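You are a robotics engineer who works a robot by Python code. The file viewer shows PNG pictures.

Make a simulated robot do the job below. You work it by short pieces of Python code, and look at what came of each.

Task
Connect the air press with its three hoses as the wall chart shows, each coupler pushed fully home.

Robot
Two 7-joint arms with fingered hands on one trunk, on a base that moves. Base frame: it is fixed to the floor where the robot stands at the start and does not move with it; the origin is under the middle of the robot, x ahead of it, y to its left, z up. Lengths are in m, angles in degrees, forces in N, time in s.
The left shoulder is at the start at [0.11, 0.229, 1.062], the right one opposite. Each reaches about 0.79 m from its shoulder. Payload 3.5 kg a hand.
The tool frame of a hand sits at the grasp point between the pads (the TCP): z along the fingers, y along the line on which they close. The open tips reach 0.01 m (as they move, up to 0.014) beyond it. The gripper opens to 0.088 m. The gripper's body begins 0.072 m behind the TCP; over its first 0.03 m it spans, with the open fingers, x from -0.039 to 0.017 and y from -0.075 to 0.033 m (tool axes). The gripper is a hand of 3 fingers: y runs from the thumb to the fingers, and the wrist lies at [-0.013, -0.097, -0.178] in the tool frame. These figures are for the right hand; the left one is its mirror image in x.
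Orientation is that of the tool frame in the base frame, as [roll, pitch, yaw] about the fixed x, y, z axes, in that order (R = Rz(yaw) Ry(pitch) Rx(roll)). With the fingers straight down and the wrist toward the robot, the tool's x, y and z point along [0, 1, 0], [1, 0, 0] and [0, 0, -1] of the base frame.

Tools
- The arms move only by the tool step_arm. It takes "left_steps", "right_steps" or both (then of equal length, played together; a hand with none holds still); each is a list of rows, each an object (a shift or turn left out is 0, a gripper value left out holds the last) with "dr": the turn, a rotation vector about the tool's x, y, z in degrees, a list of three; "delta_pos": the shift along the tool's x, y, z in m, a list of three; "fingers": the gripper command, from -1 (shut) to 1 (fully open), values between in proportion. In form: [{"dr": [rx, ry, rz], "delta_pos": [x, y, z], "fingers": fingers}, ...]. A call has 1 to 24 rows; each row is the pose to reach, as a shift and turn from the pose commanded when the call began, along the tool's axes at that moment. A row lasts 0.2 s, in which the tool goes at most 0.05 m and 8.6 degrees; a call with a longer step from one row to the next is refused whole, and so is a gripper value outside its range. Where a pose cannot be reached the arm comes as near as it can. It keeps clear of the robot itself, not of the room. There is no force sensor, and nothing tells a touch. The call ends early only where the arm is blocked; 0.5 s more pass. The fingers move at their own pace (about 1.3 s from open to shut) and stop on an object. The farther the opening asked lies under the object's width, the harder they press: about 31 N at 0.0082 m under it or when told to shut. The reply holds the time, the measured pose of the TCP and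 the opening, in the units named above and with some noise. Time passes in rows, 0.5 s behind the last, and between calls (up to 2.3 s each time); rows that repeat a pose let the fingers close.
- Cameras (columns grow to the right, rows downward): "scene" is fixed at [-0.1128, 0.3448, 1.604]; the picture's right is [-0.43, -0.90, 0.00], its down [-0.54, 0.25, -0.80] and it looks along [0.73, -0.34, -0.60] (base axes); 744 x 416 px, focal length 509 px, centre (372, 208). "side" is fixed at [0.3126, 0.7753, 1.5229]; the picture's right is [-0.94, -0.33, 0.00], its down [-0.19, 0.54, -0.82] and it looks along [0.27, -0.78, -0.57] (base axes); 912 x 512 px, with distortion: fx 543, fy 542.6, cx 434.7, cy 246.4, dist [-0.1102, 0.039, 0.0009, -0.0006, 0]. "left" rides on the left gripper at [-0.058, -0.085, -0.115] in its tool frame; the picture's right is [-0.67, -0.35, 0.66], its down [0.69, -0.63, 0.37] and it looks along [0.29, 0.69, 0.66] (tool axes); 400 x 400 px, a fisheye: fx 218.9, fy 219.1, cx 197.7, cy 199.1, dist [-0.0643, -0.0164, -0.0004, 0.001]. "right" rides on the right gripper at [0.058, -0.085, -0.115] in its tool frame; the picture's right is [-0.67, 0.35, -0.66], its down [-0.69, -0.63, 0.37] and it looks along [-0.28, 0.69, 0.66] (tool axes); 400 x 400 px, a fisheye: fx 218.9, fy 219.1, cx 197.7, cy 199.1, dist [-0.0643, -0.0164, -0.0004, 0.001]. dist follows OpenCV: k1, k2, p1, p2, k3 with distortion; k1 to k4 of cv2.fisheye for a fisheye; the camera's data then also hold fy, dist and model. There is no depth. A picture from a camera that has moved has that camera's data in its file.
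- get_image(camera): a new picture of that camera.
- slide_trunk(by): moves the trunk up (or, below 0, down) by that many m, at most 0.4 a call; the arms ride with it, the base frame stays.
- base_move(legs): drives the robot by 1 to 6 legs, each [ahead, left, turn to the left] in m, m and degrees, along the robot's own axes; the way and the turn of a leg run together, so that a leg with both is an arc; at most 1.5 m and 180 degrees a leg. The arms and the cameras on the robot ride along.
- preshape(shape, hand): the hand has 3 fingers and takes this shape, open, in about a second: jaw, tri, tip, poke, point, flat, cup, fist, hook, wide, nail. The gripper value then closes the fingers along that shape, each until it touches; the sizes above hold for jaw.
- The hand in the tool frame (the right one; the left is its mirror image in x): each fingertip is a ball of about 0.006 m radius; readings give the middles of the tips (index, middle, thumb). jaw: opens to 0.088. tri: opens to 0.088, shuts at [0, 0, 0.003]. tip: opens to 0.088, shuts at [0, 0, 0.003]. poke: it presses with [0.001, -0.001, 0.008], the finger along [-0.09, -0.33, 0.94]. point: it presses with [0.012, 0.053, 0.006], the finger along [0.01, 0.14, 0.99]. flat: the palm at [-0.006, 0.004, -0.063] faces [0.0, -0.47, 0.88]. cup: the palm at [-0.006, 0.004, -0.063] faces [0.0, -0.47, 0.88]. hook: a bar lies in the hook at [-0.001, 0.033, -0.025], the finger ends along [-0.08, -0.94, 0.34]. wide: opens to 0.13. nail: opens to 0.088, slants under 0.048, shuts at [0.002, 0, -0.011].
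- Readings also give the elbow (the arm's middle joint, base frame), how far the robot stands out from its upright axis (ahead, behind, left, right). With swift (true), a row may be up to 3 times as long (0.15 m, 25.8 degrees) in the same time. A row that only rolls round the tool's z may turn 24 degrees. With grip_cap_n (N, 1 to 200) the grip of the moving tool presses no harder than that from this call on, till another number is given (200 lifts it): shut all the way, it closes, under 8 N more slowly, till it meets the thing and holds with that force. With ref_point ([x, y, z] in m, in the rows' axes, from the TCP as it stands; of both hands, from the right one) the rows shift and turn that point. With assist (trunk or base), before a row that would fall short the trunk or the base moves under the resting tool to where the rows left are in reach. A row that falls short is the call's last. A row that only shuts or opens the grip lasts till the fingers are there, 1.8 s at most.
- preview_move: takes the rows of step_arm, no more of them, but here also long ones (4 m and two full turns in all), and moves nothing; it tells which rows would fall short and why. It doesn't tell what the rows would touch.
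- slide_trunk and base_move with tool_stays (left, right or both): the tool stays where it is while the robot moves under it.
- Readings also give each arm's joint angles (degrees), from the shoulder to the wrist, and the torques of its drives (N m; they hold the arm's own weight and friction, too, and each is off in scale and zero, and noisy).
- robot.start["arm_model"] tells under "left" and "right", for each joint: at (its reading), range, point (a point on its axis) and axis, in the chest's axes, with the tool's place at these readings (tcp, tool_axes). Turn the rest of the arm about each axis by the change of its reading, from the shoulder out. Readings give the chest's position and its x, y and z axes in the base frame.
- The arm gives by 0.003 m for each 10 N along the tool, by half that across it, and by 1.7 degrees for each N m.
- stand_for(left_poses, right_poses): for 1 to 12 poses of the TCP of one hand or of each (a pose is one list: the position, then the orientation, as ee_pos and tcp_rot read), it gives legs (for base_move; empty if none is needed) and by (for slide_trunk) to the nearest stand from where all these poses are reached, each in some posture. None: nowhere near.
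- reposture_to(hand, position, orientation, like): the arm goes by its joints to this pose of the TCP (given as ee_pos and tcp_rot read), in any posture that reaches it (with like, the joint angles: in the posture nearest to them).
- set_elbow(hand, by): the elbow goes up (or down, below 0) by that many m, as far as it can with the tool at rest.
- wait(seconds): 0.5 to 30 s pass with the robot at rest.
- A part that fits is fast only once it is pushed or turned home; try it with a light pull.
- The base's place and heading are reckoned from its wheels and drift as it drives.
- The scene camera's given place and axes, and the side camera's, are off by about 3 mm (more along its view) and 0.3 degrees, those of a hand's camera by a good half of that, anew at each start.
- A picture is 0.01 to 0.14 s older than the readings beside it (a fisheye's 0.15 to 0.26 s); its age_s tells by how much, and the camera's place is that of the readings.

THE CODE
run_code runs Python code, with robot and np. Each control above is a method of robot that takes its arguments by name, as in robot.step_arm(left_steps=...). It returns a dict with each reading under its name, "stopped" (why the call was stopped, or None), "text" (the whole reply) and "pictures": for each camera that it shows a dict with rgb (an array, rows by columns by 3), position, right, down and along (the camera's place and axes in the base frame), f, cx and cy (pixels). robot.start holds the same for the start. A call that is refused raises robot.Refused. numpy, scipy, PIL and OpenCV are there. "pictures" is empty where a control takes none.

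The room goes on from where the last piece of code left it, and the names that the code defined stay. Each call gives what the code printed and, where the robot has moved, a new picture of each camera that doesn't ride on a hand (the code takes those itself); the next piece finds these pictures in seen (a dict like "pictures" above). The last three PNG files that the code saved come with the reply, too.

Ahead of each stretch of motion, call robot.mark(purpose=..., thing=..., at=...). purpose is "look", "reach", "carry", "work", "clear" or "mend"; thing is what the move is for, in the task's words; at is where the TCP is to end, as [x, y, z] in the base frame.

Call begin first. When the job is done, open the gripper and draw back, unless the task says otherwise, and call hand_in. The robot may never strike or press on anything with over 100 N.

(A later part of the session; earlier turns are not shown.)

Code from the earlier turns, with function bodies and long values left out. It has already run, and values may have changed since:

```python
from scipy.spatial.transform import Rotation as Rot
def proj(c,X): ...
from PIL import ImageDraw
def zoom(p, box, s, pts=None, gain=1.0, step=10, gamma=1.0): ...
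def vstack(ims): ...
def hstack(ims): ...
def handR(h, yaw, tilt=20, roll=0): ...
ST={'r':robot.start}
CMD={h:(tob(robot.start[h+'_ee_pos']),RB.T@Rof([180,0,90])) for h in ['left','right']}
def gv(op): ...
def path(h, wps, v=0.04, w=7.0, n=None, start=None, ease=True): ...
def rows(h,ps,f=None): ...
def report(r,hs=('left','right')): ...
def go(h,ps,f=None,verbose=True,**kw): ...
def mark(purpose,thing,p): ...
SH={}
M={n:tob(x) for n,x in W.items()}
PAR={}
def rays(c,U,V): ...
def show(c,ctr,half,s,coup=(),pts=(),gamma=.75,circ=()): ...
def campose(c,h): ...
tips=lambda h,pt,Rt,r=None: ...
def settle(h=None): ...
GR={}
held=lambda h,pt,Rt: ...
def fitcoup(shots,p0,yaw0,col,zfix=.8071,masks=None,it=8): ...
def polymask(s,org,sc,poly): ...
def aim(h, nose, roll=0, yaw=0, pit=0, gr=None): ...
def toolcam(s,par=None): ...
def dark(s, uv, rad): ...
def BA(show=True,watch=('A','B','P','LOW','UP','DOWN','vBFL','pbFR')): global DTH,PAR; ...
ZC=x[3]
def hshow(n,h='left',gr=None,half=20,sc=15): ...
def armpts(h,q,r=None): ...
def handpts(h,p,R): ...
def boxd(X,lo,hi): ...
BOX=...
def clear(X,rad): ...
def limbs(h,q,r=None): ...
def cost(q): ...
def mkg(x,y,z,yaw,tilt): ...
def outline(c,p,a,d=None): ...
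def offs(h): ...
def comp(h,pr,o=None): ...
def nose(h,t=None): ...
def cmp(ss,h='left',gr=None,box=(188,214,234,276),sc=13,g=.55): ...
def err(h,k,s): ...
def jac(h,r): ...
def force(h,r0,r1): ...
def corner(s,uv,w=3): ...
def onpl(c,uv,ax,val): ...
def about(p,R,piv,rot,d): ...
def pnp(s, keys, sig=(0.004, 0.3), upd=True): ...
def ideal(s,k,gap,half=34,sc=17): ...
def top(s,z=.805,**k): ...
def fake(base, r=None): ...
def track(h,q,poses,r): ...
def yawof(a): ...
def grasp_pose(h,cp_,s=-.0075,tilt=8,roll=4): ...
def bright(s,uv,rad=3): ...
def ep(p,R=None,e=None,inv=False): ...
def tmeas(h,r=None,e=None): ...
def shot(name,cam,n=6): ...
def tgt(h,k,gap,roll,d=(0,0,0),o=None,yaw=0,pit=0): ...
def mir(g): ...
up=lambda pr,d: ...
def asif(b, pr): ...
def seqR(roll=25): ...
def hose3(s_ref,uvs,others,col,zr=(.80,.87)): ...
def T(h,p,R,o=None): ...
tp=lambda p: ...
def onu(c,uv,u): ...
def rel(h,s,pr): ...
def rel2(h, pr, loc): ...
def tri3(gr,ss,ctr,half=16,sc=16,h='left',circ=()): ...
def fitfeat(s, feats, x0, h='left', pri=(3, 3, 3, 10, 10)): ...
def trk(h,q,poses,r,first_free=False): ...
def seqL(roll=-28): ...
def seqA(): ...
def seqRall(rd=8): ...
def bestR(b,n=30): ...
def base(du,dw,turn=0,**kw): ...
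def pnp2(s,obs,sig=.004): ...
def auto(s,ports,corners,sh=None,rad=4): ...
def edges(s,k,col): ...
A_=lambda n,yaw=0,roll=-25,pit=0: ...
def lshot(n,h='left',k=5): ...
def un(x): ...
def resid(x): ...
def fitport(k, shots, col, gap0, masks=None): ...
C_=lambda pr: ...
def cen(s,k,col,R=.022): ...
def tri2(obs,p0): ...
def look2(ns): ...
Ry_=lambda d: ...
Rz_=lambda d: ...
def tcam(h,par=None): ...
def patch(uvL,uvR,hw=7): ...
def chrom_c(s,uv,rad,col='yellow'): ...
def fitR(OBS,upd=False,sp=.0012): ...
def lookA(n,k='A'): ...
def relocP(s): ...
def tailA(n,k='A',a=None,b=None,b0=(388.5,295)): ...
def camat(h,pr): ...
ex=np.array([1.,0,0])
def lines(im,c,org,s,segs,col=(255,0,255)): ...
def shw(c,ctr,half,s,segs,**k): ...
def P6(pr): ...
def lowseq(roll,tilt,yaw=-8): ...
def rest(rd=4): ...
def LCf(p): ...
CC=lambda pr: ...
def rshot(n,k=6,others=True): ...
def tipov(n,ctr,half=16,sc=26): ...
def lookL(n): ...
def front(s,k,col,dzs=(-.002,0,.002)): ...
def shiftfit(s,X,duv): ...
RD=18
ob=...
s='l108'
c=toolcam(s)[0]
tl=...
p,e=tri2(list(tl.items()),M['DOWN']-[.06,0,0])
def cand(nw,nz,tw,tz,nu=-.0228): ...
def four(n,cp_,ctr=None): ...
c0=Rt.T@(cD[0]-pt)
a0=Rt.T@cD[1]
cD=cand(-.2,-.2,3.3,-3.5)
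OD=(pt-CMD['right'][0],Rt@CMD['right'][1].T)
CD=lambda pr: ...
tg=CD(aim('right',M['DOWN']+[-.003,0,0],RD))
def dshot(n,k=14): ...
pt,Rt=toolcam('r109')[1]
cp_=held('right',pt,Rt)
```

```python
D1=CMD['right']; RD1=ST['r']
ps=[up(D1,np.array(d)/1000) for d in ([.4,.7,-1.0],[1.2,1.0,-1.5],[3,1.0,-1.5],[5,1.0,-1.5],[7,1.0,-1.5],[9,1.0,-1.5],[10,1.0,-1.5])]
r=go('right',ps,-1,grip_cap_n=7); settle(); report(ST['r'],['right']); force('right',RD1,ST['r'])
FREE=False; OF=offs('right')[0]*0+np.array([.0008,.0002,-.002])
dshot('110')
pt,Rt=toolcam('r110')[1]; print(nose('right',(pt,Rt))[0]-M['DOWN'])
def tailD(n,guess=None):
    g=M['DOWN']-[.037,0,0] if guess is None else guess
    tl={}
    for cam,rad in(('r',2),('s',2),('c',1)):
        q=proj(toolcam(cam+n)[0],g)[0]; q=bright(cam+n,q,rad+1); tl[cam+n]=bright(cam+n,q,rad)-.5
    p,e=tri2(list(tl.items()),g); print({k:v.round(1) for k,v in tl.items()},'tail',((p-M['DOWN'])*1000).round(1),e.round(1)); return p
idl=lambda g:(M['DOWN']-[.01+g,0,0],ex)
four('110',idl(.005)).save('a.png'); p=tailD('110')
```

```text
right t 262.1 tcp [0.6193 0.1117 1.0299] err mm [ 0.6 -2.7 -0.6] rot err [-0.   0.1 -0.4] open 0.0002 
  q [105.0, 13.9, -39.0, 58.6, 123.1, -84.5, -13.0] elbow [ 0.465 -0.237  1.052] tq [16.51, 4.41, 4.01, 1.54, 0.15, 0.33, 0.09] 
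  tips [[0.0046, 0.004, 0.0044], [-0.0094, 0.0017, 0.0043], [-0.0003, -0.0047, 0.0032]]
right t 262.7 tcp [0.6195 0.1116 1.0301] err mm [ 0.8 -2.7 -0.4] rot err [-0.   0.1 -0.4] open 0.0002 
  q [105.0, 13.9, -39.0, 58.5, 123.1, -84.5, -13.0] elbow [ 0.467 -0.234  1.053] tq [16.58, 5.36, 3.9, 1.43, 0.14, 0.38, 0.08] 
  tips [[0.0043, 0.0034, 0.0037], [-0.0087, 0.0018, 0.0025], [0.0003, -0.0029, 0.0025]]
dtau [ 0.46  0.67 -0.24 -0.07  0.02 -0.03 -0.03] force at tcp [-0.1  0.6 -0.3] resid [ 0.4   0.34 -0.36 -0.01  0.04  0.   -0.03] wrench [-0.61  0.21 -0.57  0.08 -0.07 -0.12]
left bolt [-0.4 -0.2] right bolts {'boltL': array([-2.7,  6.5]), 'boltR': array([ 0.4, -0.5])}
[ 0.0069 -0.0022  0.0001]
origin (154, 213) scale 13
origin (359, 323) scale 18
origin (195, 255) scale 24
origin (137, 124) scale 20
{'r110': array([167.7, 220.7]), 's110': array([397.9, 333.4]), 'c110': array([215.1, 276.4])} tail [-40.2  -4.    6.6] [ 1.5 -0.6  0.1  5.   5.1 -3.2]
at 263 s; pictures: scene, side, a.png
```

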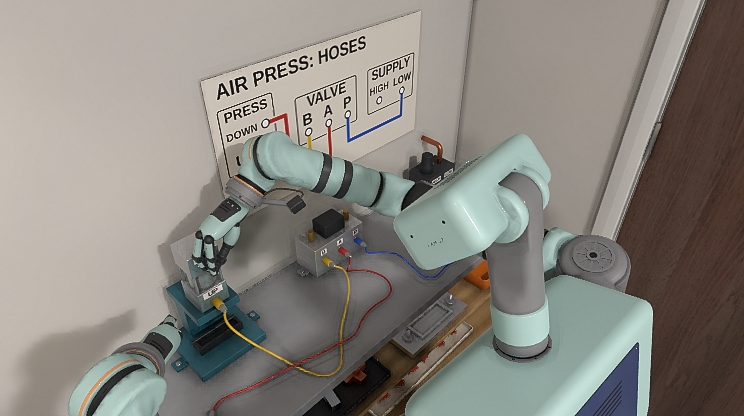

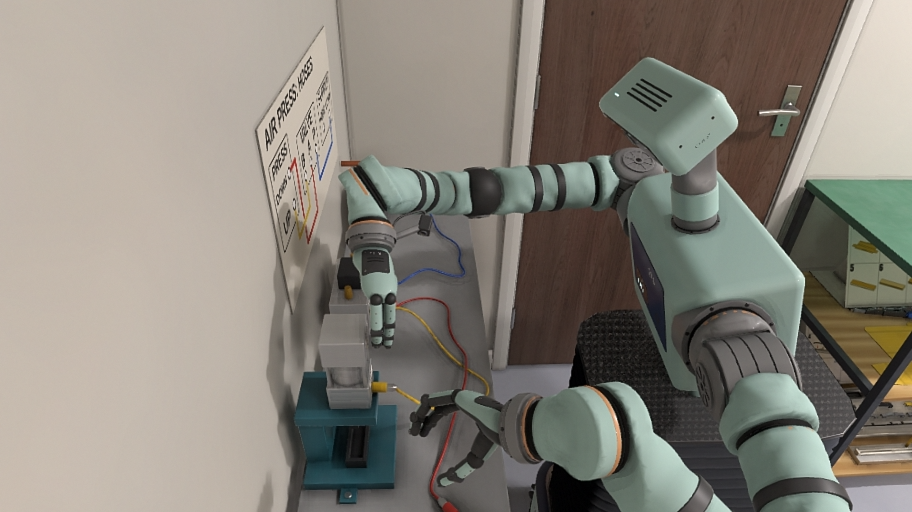

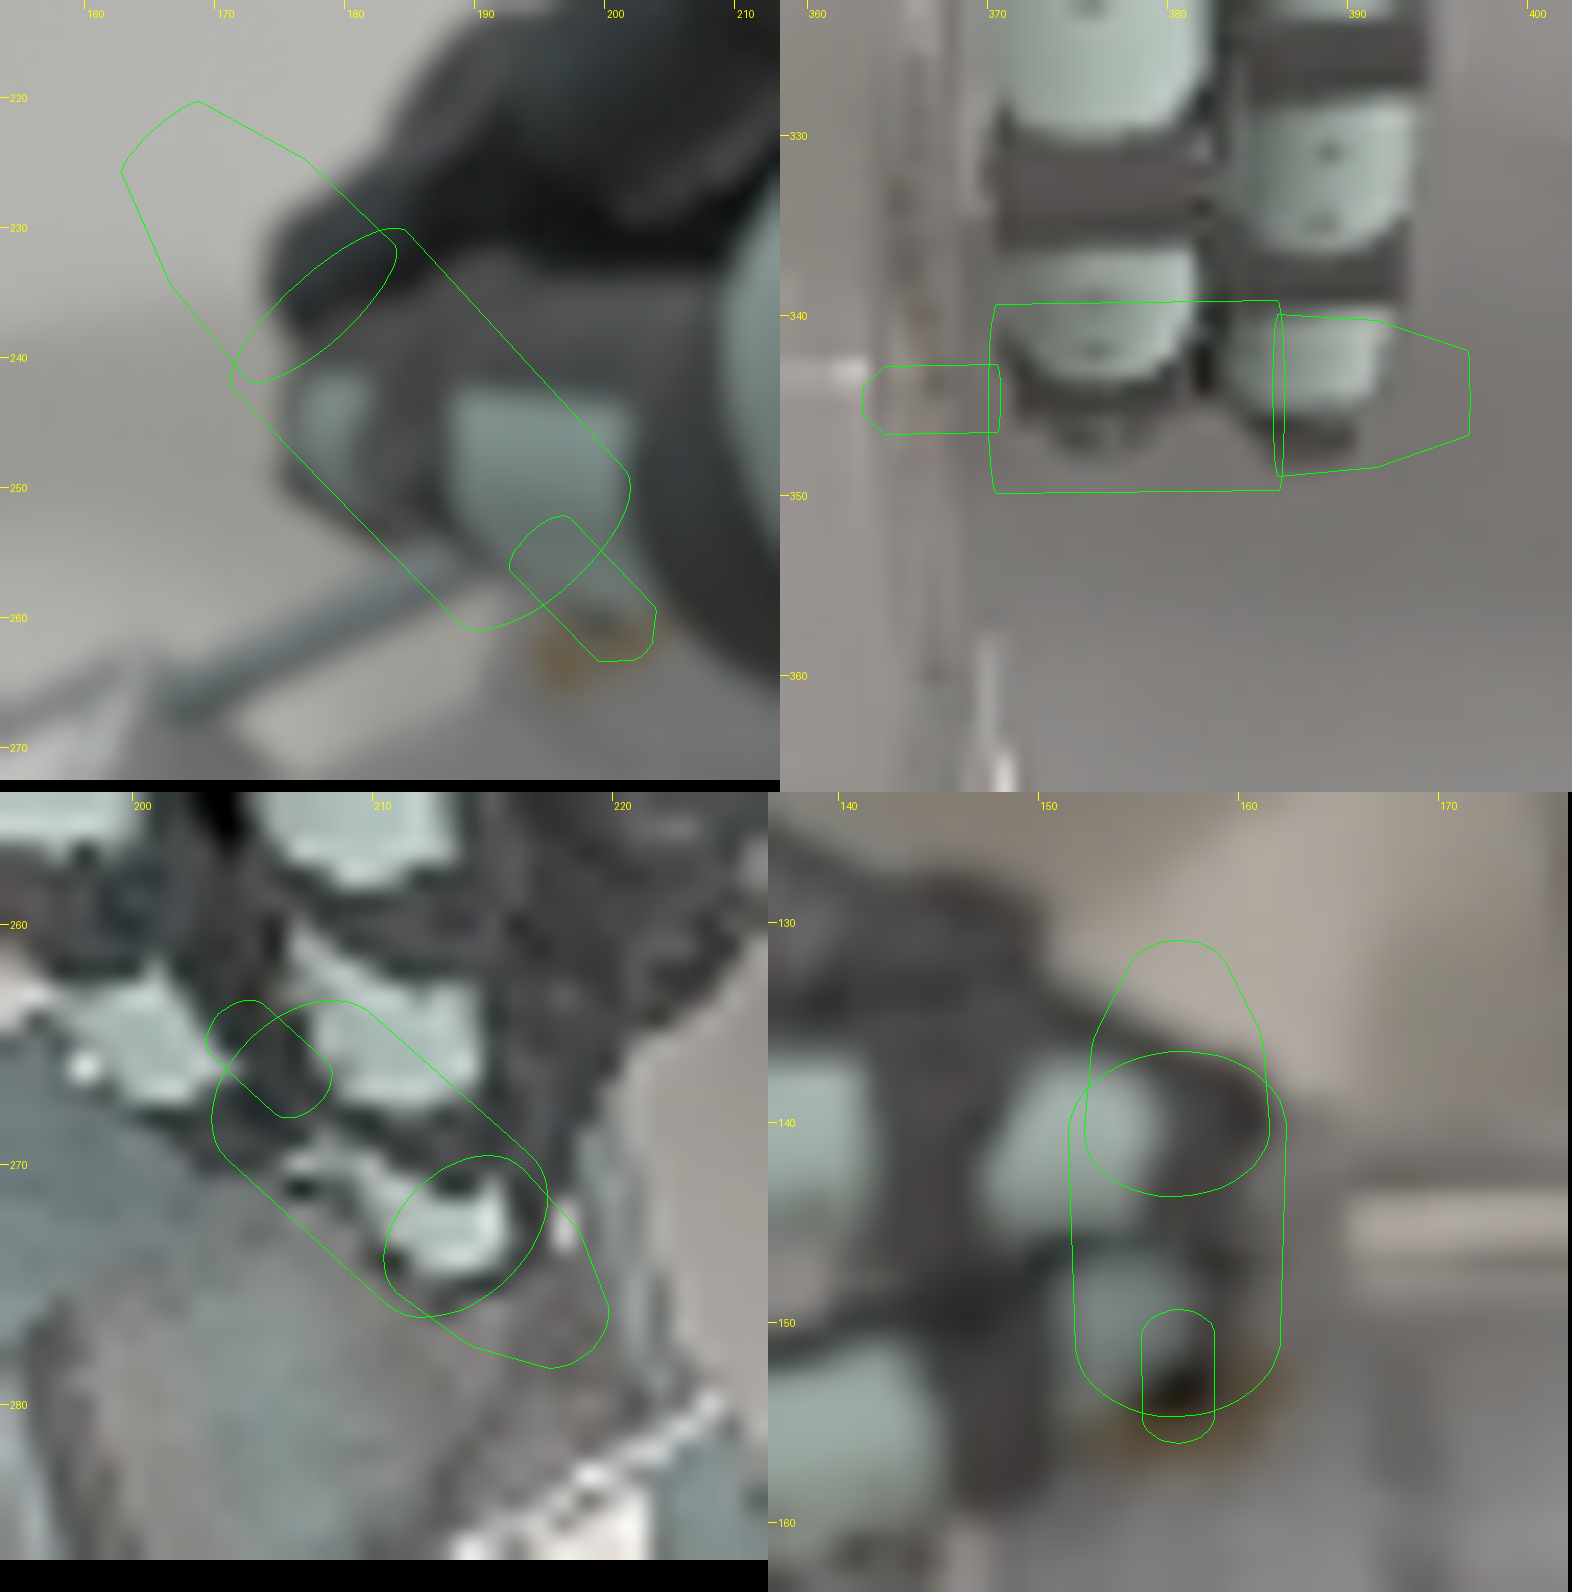

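```python
FREE=True
shot('s111','side',16); shot('c111','scene',16); shot('l111','left',16); PAR['shotl111']=PAR['shotl108']; shot('r111','right',16); PAR['shotr111']=PAR['shotr110']
hstack([zoom(SH['s111'],(400,452,520,512),8,gamma=.8,step=20),zoom(SH['c111'],(160,356,280,416),8,gamma=.8,step=20)]).save('a.png')
hstack([zoom(SH['l111'],(0,0,400,400),2,gamma=.7,step=50),zoom(SH['r111'],(0,0,400,400),2,gamma=.7,step=50)]).save('b.png')
for k,col in(('LOW','blue'),('P','blue'),('A','red'),('B','yellow'),('UP','yellow')): print(k,edges('s111',k,col))
```

```text
LOW [ 6.6 29.9]
P [-2.4 29.9]
A [ 1.6 14.3]
B [-8.  9.]
UP [ 1.1 21.2]
at 263 s; pictures: a.png, b.png
```

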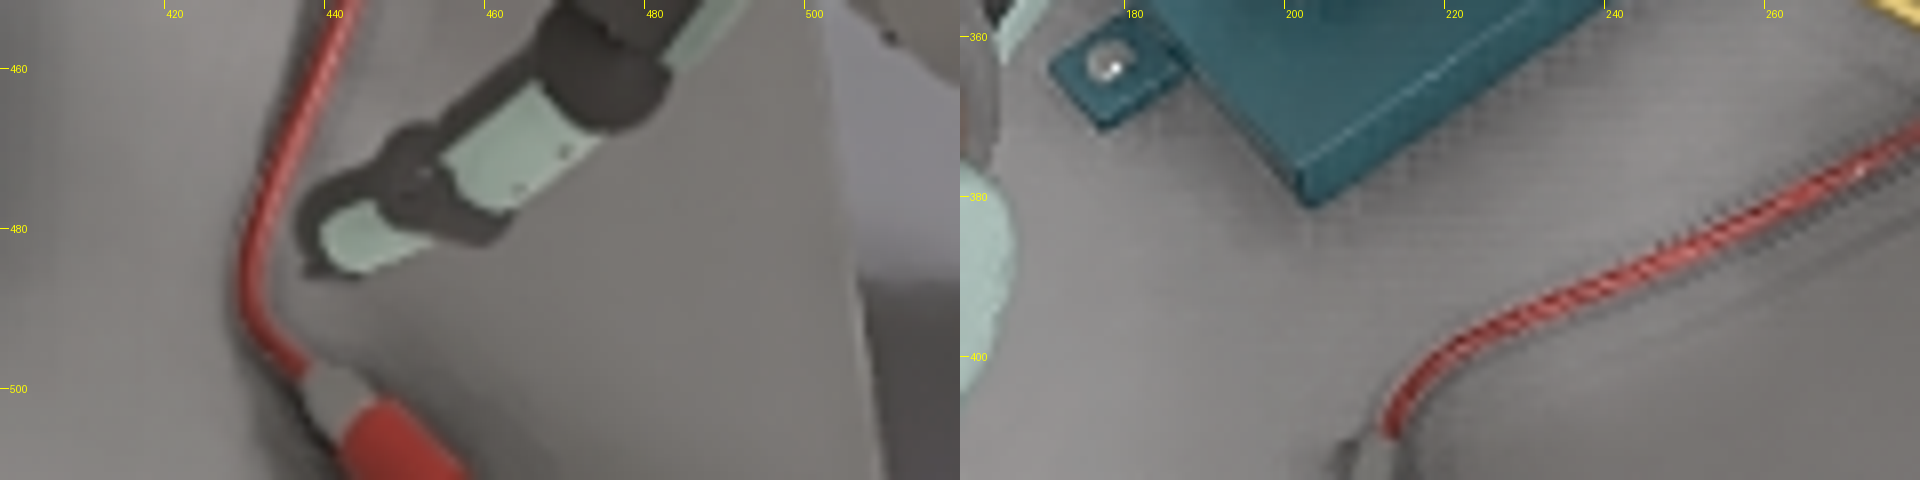

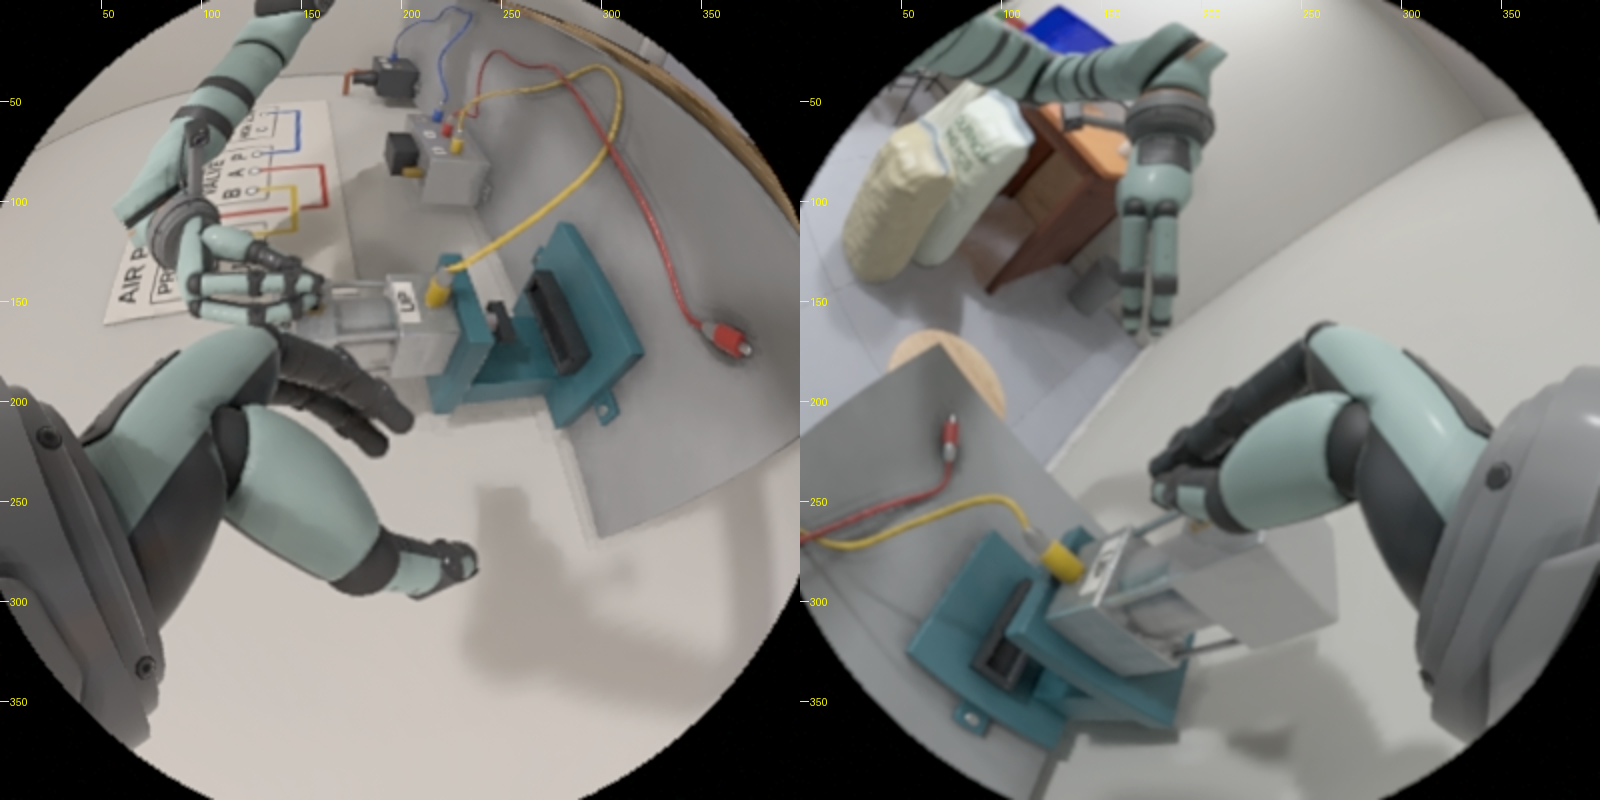

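```python
def ontab(s,uv,z=ZC):
    c=toolcam(s)[0]; d=rays(c,np.array(uv[0]),np.array(uv[1])); return c['position']+d*(z-c['position'][2])/d[2]
p0=ontab('l111',(364,170)); print(p0,ontab('r111',(75.5,218)),ontab('l111',(374,175)),ontab('l111',(353,164)))
dv=ontab('l111',(374,175))-ontab('l111',(353,164)); yw=np.degrees(np.arctan2(dv[1],dv[0])); print(yw)
R3=fitcoup(['l111','r111'],p0,yw,'red',zfix=ZC); R3l=fitcoup(['l111'],p0,yw,'red',zfix=ZC); R3r=fitcoup(['r111'],p0,yw,'red',zfix=ZC)
hstack([show(toolcam(s)[0],R3[0],24,12,[R3],gamma=.7) for s in('l111','r111','s111')]).save('a.png')
hstack([zoom(SH[s],(366,372,406,398),14,gamma=.8) for s in('s75','s103','s111')]).save('b.png')
print([ (s,edges(s,'UP','yellow')) for s in('s75','s92','s103','s107','s108','s109','s110','s111')])
```

```text
[0.5383 0.2227 0.8079] [0.5375 0.2241 0.8079] [0.5274 0.2362 0.8079] [0.5499 0.2066 0.8079]
127.20218271418618
fit [  0.5371   0.2236 126.452 ] [0.     0.     0.2704]
fit [  0.5372   0.2234 126.6406] [0.     0.     0.2936]
fit [  0.537    0.2241 125.7553] [0.0001 0.0001 0.6168]
origin (340, 146) scale 12
origin (51, 193) scale 12
origin (424, 487) scale 12
[('s75', array([ 0.6, 20.5])), ('s92', array([ 0.6, 20.5])), ('s103', array([ 0.8, 20.4])), ('s107', array([ 0.8, 20.4])), ('s108', array([ 1. , 20.5])), ('s109', array([ 0.8, 20.4])), ('s110', array([ 1.1, 21.2])), ('s111', array([ 1.1, 21.2]))]
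at 263 s; pictures: a.png, b.png
```

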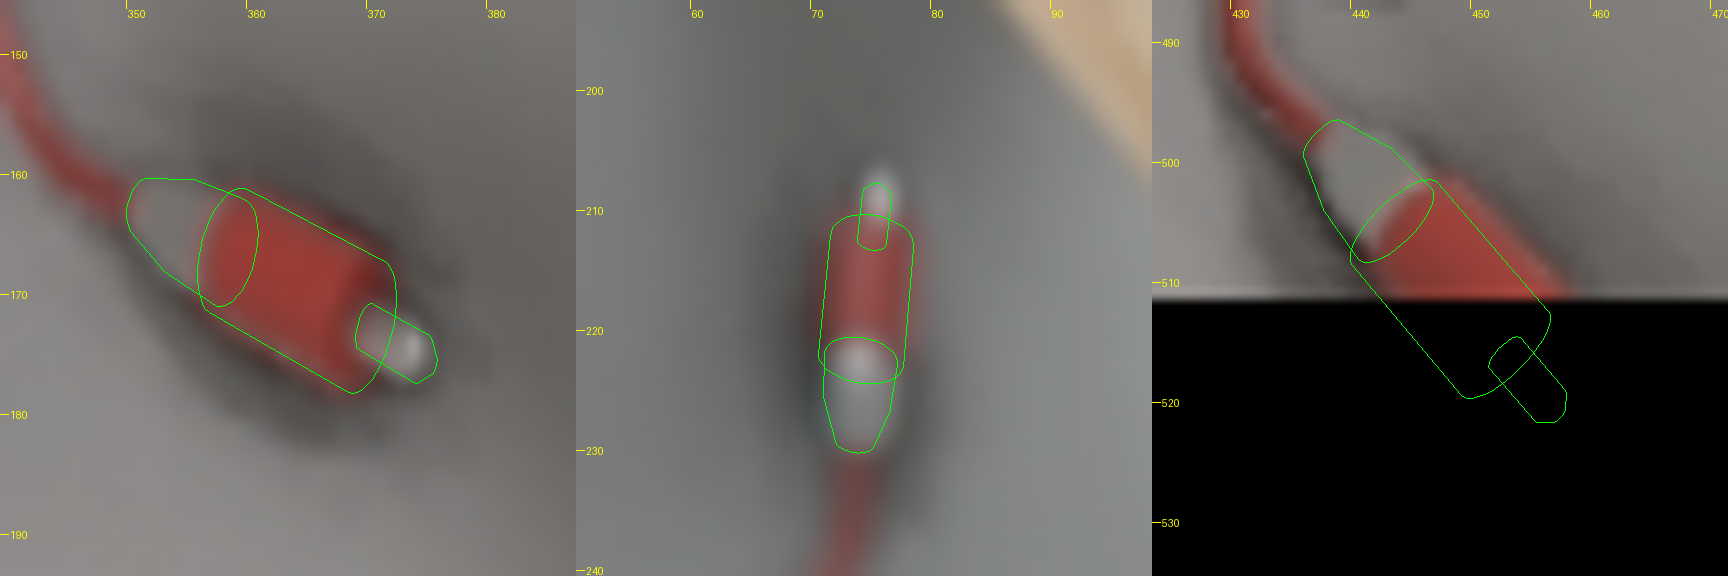

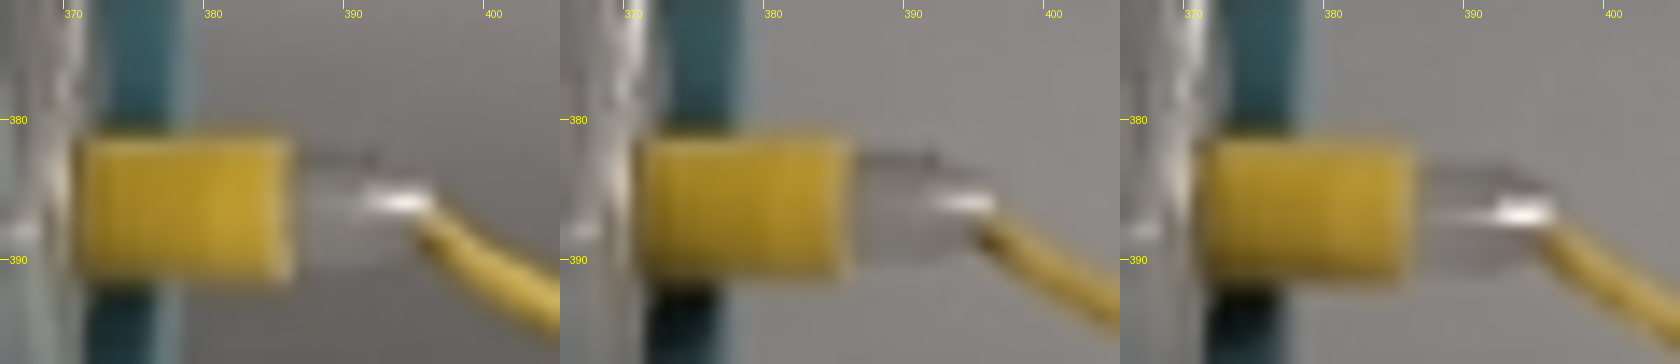

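```python
TR=np.array([.0015,.0011,0.])
GU=mir(mkg(9,-1.3,2.8+9*np.tan(np.radians(16)),-8,16))
tU=aim('right',M['UP']+[.009,0,-.0003],12,gr=GU); print(tU[0],CMD['right'][0])
cU=(tU[0]-TR-[.0005,-.0012,-.0008],Rz_(.3)@tU[1])
half=lambda R0,R1,f:Rot.from_rotvec(f*Rot.from_matrix(R1@R0.T).as_rotvec()).as_matrix()@R0
C0=CMD['right']
wps=[(C0[0]+[-.012,0,-.012],half(C0[1],cU[1],.35)),(cU[0]-.035*cU[1][:,2]-[.004,0,0],cU[1]),(cU[0]-.012*cU[1][:,2],cU[1]),cU]
o=trk('right',np.array(ST['r']['right_joint angles']),wps+[up(cU,[.012,0,0])],ST['r']); print({k:np.round(v,3) for k,v in o.items()})
ps=path('right',wps,v=.016,w=4); print(len(ps)); print(robot.preview_move(right_steps=rows('right',ps+[up(cU,[.012,0,0])]))['text'])
# real outline of the nearly closed hand against the press
BP=np.array([[x,y,z] for x in(-.039,.017) for y in(-.075,.033) for z in(-.072,-.102)]+[[-.024,y,-.06] for y in(0,.04)]+[[-.017,.025,-.02],[-.016,.017,.003]])
def hb(pr): 
    X=pr[0]+TR+BP@pr[1].T; return np.min([boxd(X,*b) for b in BOX[7:9]],0)
print(np.array([hb(p).min() for p in ps]).round(3)); print(hb(cU).round(3)); print((cU[0]+BP@cU[1].T).round(3))
```

```text
[0.6204 0.1152 0.9448] [0.6187 0.1143 1.0305]
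{'margin': np.float64(36.783), 'clear': np.float64(0.056), 'err': np.float64(0.0), 'step': np.float64(7.492), 'Q': array([[103.396,  15.169, -41.564,  65.992, 117.424, -81.704, -11.491],
       [ 99.287,  17.467, -46.109,  76.583, 105.566, -77.384, -10.791],
       [ 97.545,  15.648, -46.48 ,  73.648, 103.91 , -75.752, -14.33 ],
       [ 96.604,  14.825, -46.762,  72.583, 102.969, -74.83 , -15.79 ],
       [ 97.297,  13.783, -46.046,  68.616, 104.011, -75.089, -18.811]])}
9
every row is in reach
right fingertips at the last pose, as now bent (base frame): [[0.546, 0.331, 0.94], [0.558, 0.334, 0.945], [0.552, 0.327, 0.943]]
[0.009 0.015 0.019 0.02  0.021 0.019 0.011 0.008 0.007]
[0.055 0.061 0.008 0.017 0.075 0.085 0.062 0.07  0.015 0.02  0.014 0.007]
[[0.647 0.031 1.012]
 [0.639 0.025 1.041]
 [0.631 0.136 1.03 ]
 [0.623 0.13  1.059]
 [0.594 0.026 0.996]
 [0.585 0.02  1.024]
 [0.578 0.131 1.014]
 [0.57  0.125 1.042]
 [0.625 0.105 1.009]
 [0.619 0.144 1.016]
 [0.626 0.137 0.974]
 [0.632 0.134 0.95 ]]
at 263 s; pictures: scene, side
```

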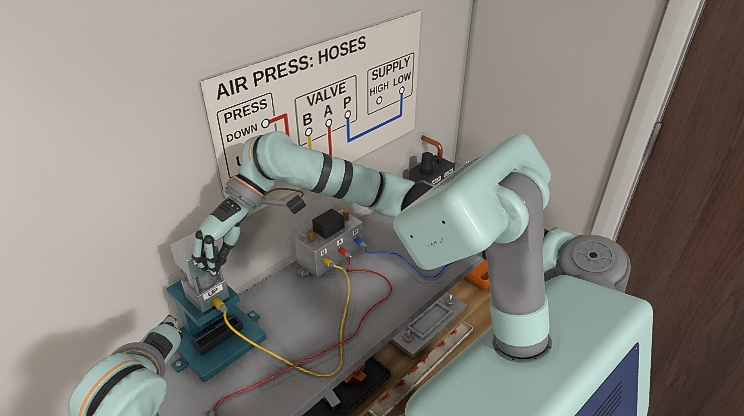

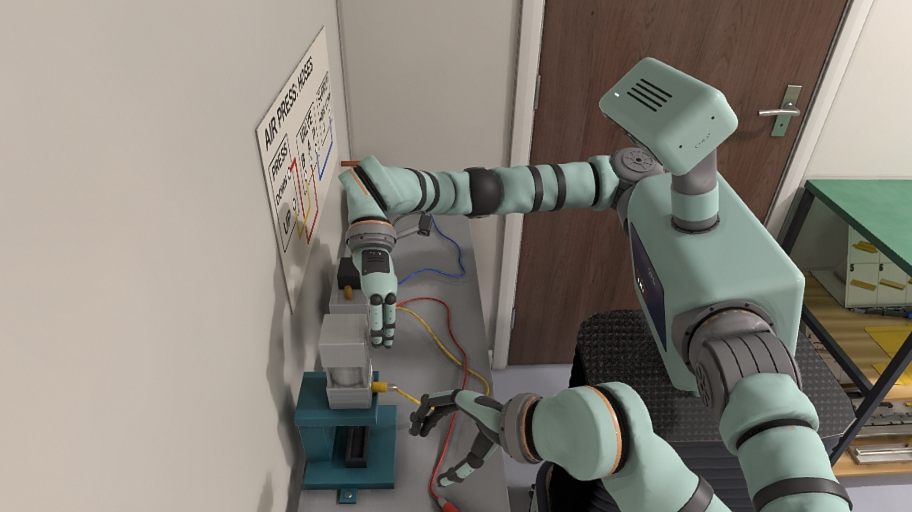

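```python
mark('mend','yellow coupler at UP (knocked by the falling coupler)',cU[0])
r=go('right',ps,gv(.023)); settle(); report(ST['r'],['right']); RU0=ST['r']
def ushot(n,k=12,left=True):
    shot('r'+n,'right',k); PAR['shotr'+n]=np.r_[TR,PAR['shotr108'][3:]]; shot('s'+n,'side',k); shot('c'+n,'scene',k)
    if left: shot('l'+n,'left',k); PAR['shotl'+n]=PAR['shotl108']
ushot('112'); GR['right']=GU
s='r112'; c,(pt,Rt)=toolcam(s)
print({k:(proj(c,M[k])[0]-bright(s,proj(c,M[k])[0],3)).round(1) for k in('boltR',)})
print(((tips('right',pt,Rt)-M['UP'])*1000).round(1))
uI=(M['UP']-[.0105,0,0],ex)
vstack([hstack([cmp(['r112'],'right',box=(160,212,216,272),sc=13,g=.6),show(c,uI[0]-[.004,0,0],30,13,[uI],gamma=.6)]),hstack([tipov('112',M['UP']-[.018,0,0],half=20,sc=19),show(toolcam('l112')[0],uI[0],24,16,[uI],pts=tips('right',pt,Rt),gamma=.7)])]).save('a.png')
```

```text
right t 265.0 tcp [0.6185 0.1134 0.9445] err mm [ 0.1 -1.9 -1.1] rot err [ 0.   0.3 -0.3] open 0.0216 
  q [96.2, 15.5, -46.5, 74.0, 102.8, -75.4, -14.4] elbow [ 0.464 -0.255  1.006] tq [15.51, 4.36, 4.8, 1.81, 0.0, 0.38, 0.08] 
  tips [[0.0042, 0.0171, 0.0032], [-0.009, 0.016, 0.0034], [0.0009, -0.0179, 0.0028]]
right t 265.5 tcp [0.6185 0.1133 0.9446] err mm [ 0. -2. -1.] rot err [ 0.   0.3 -0.3] open 0.0216 
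  q [96.2, 15.5, -46.5, 74.0, 102.8, -75.4, -14.4] elbow [ 0.464 -0.255  1.006] tq [15.69, 4.25, 4.64, 1.68, -0.01, 0.36, 0.08] 
  tips [[0.0042, 0.0171, 0.0032], [-0.009, 0.016, 0.0034], [0.0009, -0.0179, 0.0028]]
{'boltR': array([0.4, 1.5])}
[[-26.7  15.6   0.8]
 [-13.9  15.7   4.2]
 [-18.8 -18.4  -3.8]]
origin (159, 216) scale 13
origin (364, 367) scale 19
origin (195, 121) scale 16
at 266 s; pictures: scene, side, a.png
```

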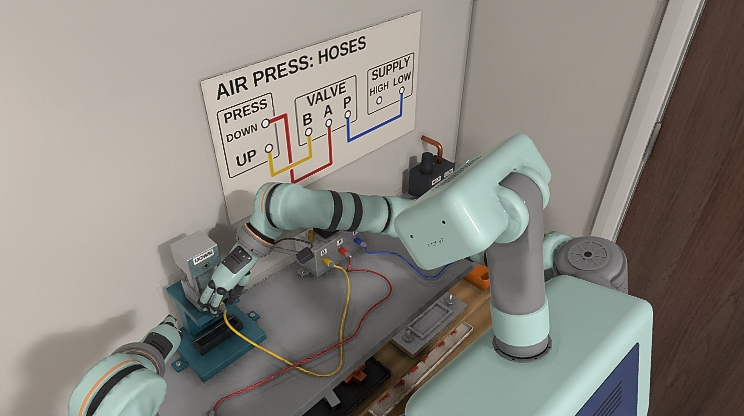

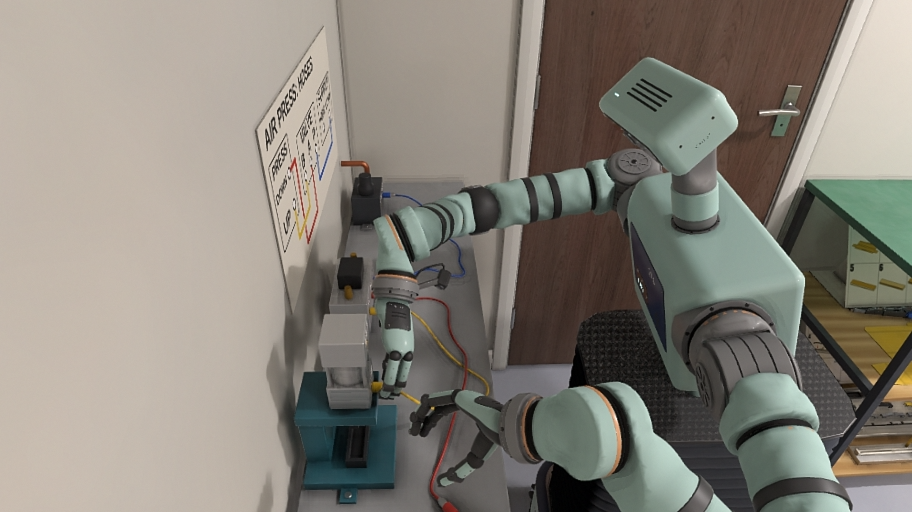

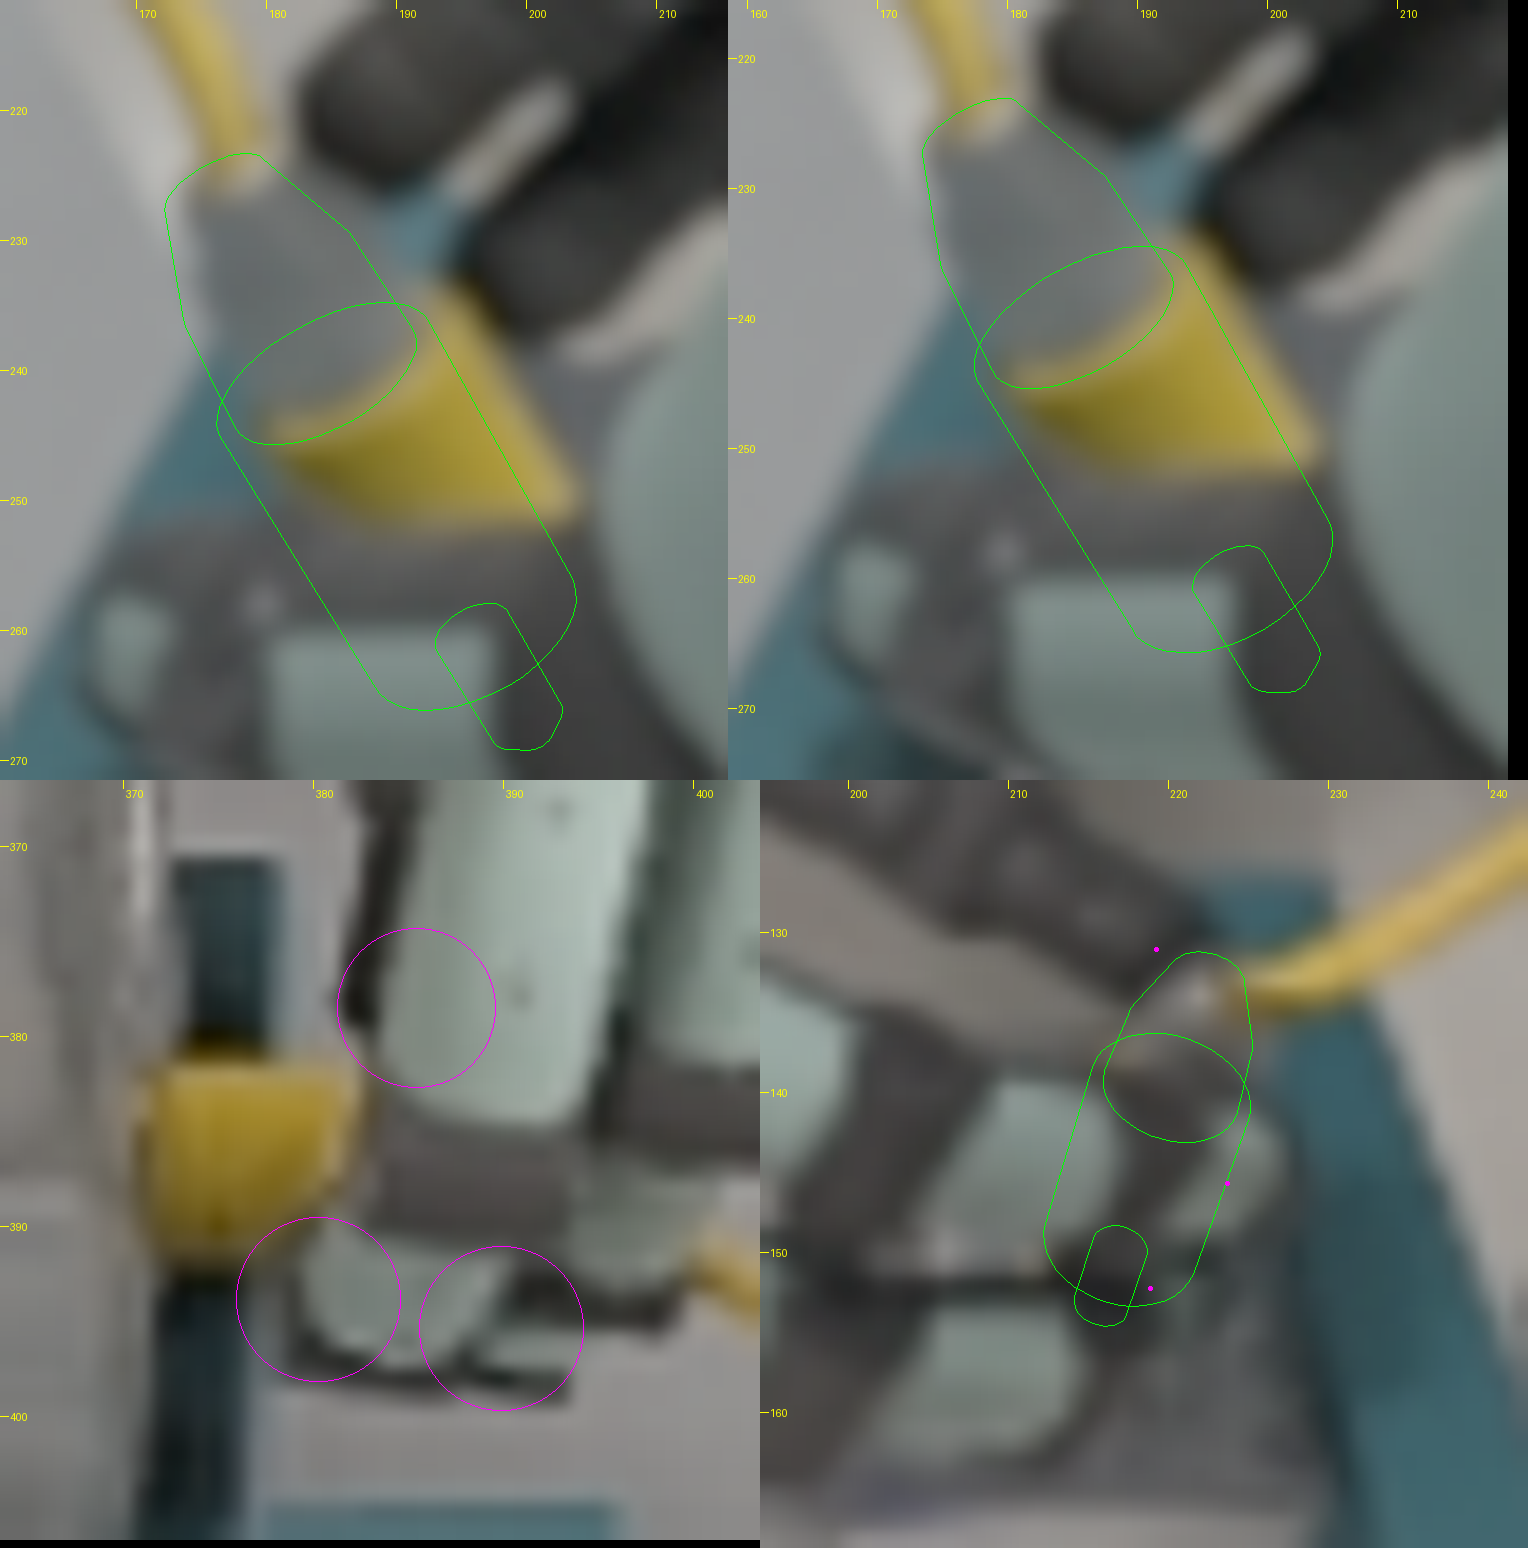

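```python
U0=up(CMD['right'],[0,.0018,.0006])
mark('work','yellow coupler at UP (press home again)',U0[0]+[.009,0,0])
r=go('right',[U0,U0],[gv(.023),-1],grip_cap_n=20); force('right',RU0,r); ushot('113',8,False)
ps=[up(U0,np.array(d)/1000) for d in ([1.5,.1,0],[4,.3,0],[6.5,.5,0],[8.5,.7,0],[9.5,.8,0])]
r=go('right',ps,-1); force('right',RU0,ST['r'])
ushot('114',14,False)
def lookU(n): return hstack([cmp(['r'+n],'right',box=(160,212,216,272),sc=11,g=.6),zoom(SH['s'+n],(366,370,406,402),20,gamma=.8),zoom(SH['c'+n],(204,288,236,320),20,gamma=.8)])
vstack([lookU('113'),lookU('114')]).resize((1800,1160)).save('a.png')
print([front(s,'UP','yellow') for s in('s75','s103','s111','s112','s113','s114')])
```

```text
right t 266.8 tcp [0.6189 0.1142 0.9446] err mm [ 0.5 -2.9 -1.6] rot err [ 0.   0.3 -0.3] open 0.0087 
  q [96.5, 15.1, -46.5, 73.6, 102.7, -75.3, -14.4] elbow [ 0.463 -0.252  1.003] tq [15.55, 4.22, 4.73, 2.07, -0.05, 0.54, 0.16] 
  tips [[0.0055, 0.0096, 0.0028], [-0.0079, 0.0098, 0.0031], [0.0, -0.0113, 0.0025]]
dtau [-0.14 -0.03  0.09  0.39 -0.04  0.18  0.08] force at tcp [ 0.1 -0.8 -0.4] resid [-0.43  0.35 -0.06  0.2  -0.12  0.02  0.07] wrench [ 2.62  1.33  0.68 -0.47  0.47  0.46]
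right t 268.2 tcp [0.6226 0.1156 0.9478] err mm [-5.4 -2.3  1.6] rot err [-0.2  0.5 -0.2] open 0.0071 
  q [97.1, 14.2, -46.1, 70.7, 103.8, -75.6, -16.5] elbow [ 0.463 -0.249  1.008] tq [16.92, 8.8, 6.5, -2.08, -2.53, 0.95, -0.45] 
  tips [[0.0059, 0.0085, 0.0034], [-0.0088, 0.008, 0.0029], [0.0054, -0.0089, 0.0029]]
dtau [ 1.23  4.55  1.86 -3.76 -2.52  0.59 -0.53] force at tcp [-16.1  -4.1  -1.9] resid [ 0.07 -0.15  0.02  0.05  0.02 -0.01 -0.04] wrench [-16.31  -4.46  -1.99   0.06  -0.03  -0.08]
[(np.float64(0.7), 114), (np.float64(0.9), 102), (np.float64(1.2), 100), (np.float64(0.8), 77), (np.float64(0.6), 67), (np.float64(-0.1), 50)]
at 268 s; pictures: scene, side, a.png
```

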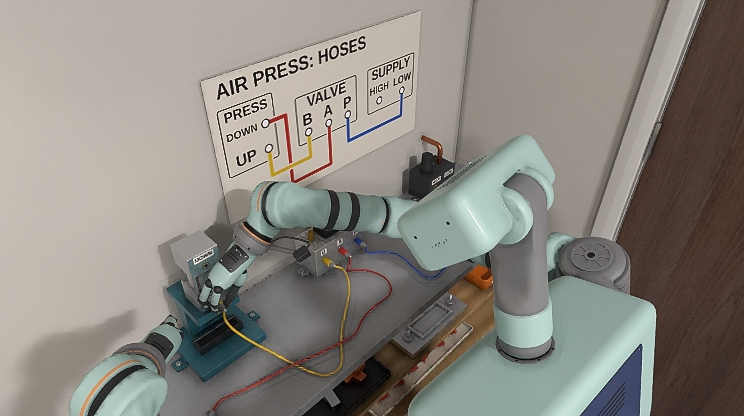

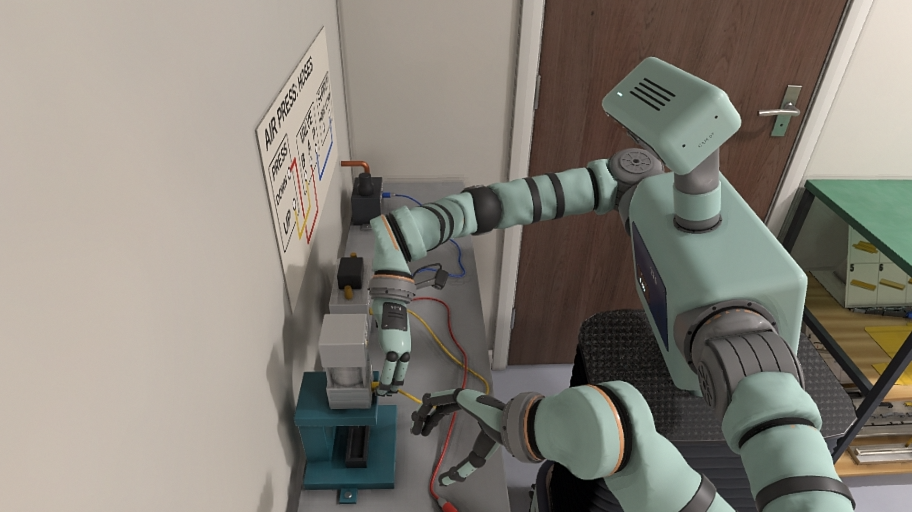

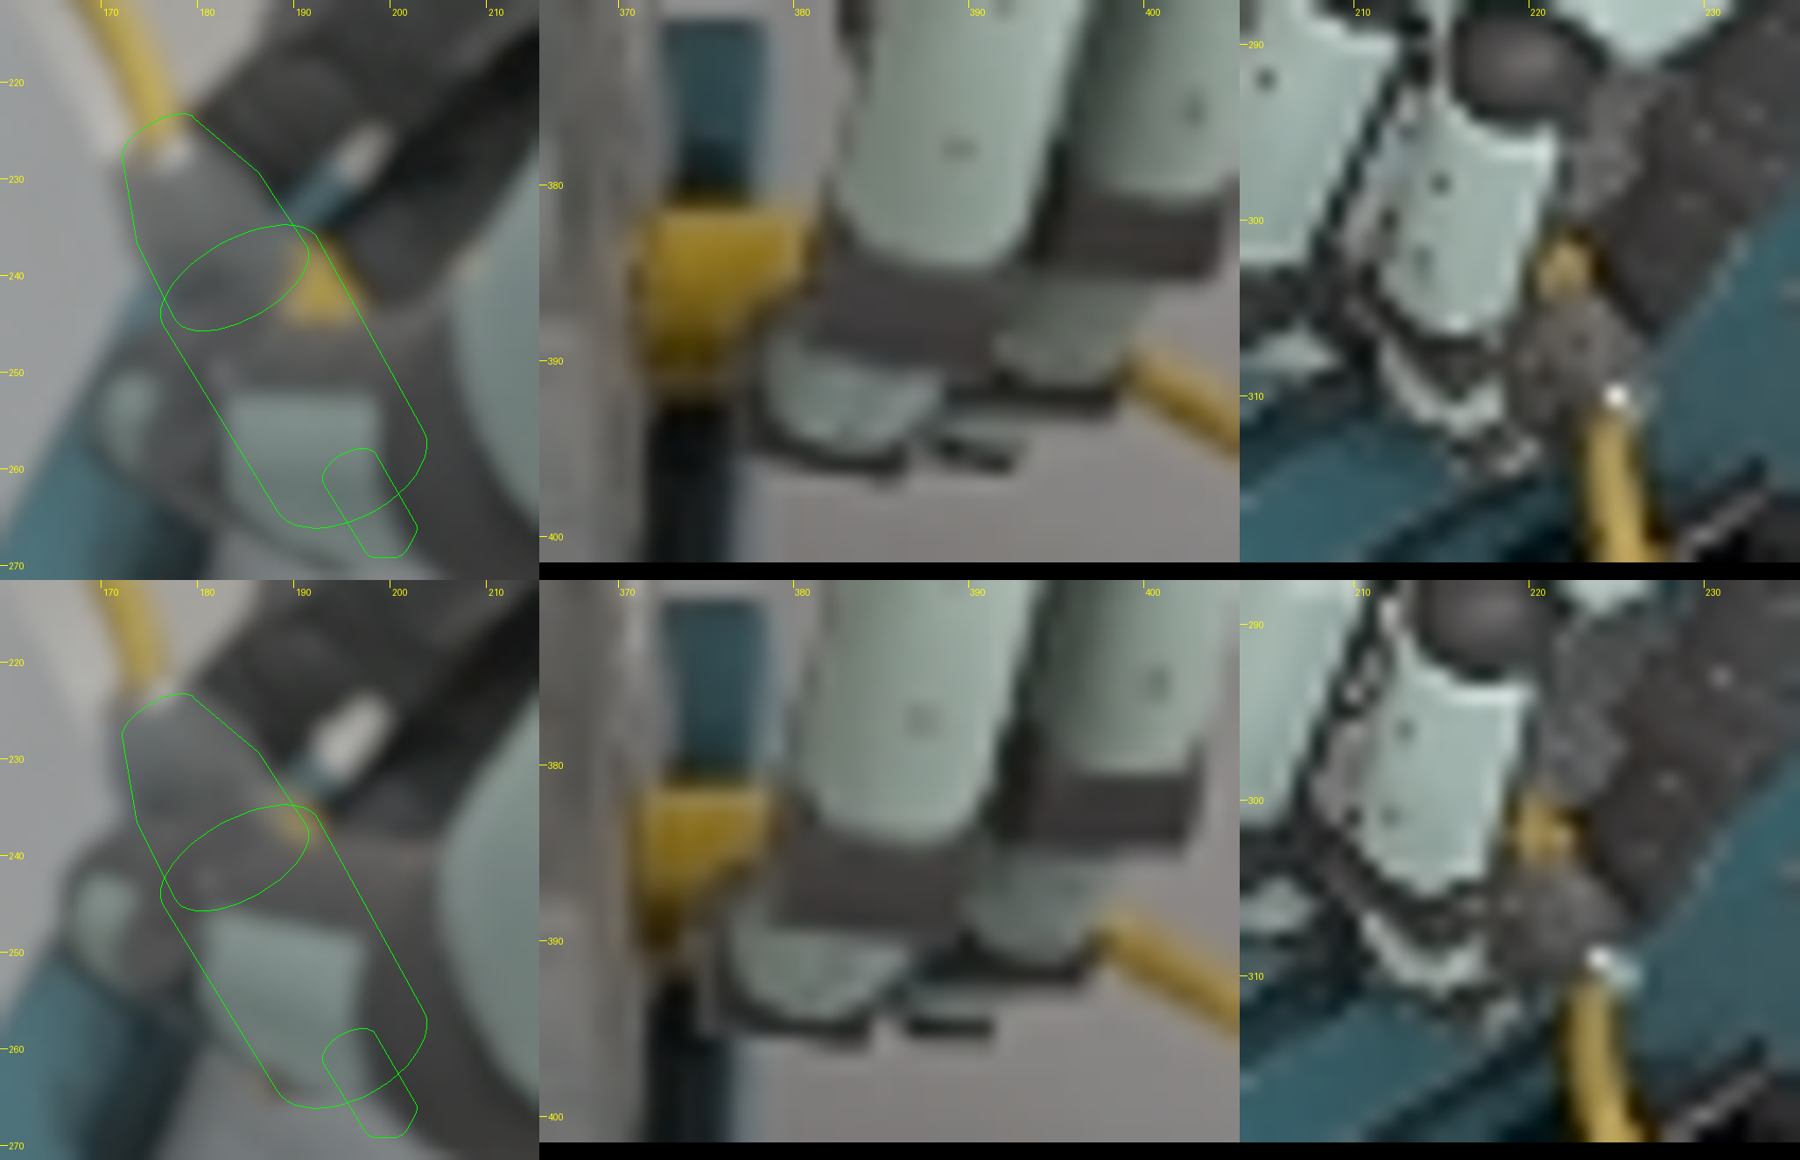

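```python
im=zoom(SH['r112'],(40,60,340,360),4,gamma=.7,step=20); d=ImageDraw.Draw(im); cands=[]
for i,(p,yw,tl,ro) in enumerate([((.56,-.02,1.0),0,16,12),((.56,-.02,1.06),0,16,12),((.57,0,1.0),-30,16,12),((.57,0,.98),-45,16,12),((.58,0,.98),-40,16,25),((.58,-.0,1.08),0,10,20),((.58,.0,.97),-55,16,20),((.56,-.01,1.0),-55,16,30)]):
    R=handR('right',yw,tl,ro); c=camat('right',(np.array(p),R)); cands.append((np.array(p),R))
    q=(proj(c,[M['DOWN'],M['DOWN']-[.04,0,0]])-[40,60])*4; d.line([tuple(x) for x in q],fill=(0,255,255),width=3); d.text((q[0][0]+6,q[0][1]),str(i),fill=(255,255,0)); print(i,c['position'].round(3),round(np.linalg.norm(c['position']-M['DOWN']),3))
im.save('a.png')
qL=np.array(ST['r']['left_joint angles'])
g3=grasp_pose('left',R3,s=-.008,tilt=4,roll=3); GL_=mkg(8,-.5,4.2,-2,3)
Lseq=[up(g3,[0,0,.04]),g3,up(g3,[0,0,.04]),aim('left',np.array([.555,.2,.95]),-5,65,gr=GL_),aim('left',M['DOWN']+[-.05,.02,0],-10,10,gr=GL_),aim('left',M['DOWN']+[.015,0,0],-10,0,gr=GL_)]
o=trk('left',qL,Lseq,ST['r']); print({k:np.round(v,3) for k,v in o.items()})
```

```text
0 [ 0.471 -0.124  1.077] 0.299
1 [ 0.471 -0.124  1.137] 0.315
2 [ 0.441 -0.045  1.077] 0.263
3 [ 0.433 -0.01   1.057] 0.245
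4 [ 0.435 -0.033  1.031] 0.254
5 [ 0.501 -0.117  1.15 ] 0.299
6 [0.436 0.008 1.032] 0.232
7 [ 0.408 -0.007  1.041] 0.264
{'margin': np.float64(0.0), 'clear': np.float64(0.084), 'err': np.float64(0.02), 'step': np.float64(17.331), 'Q': array([[-32.241, 147.   ,  38.644, 130.213,  91.688, -81.55 , 150.489],
       [-45.692, 147.   ,  45.35 , 128.453,  84.864, -85.042, 155.844],
       [-38.64 , 143.138,  46.255, 129.884,  92.278, -87.974, 150.671],
       [-30.594, 117.274,  57.598, 130.481,  97.352, -55.928,  57.756],
       [-51.872, 127.187,  82.484,  99.929, 164.   , -66.539, -33.037],
       [-66.   , 141.939,  99.319,  79.279, 164.   , -81.205, -36.166]])}
at 268 s; pictures: a.png
```

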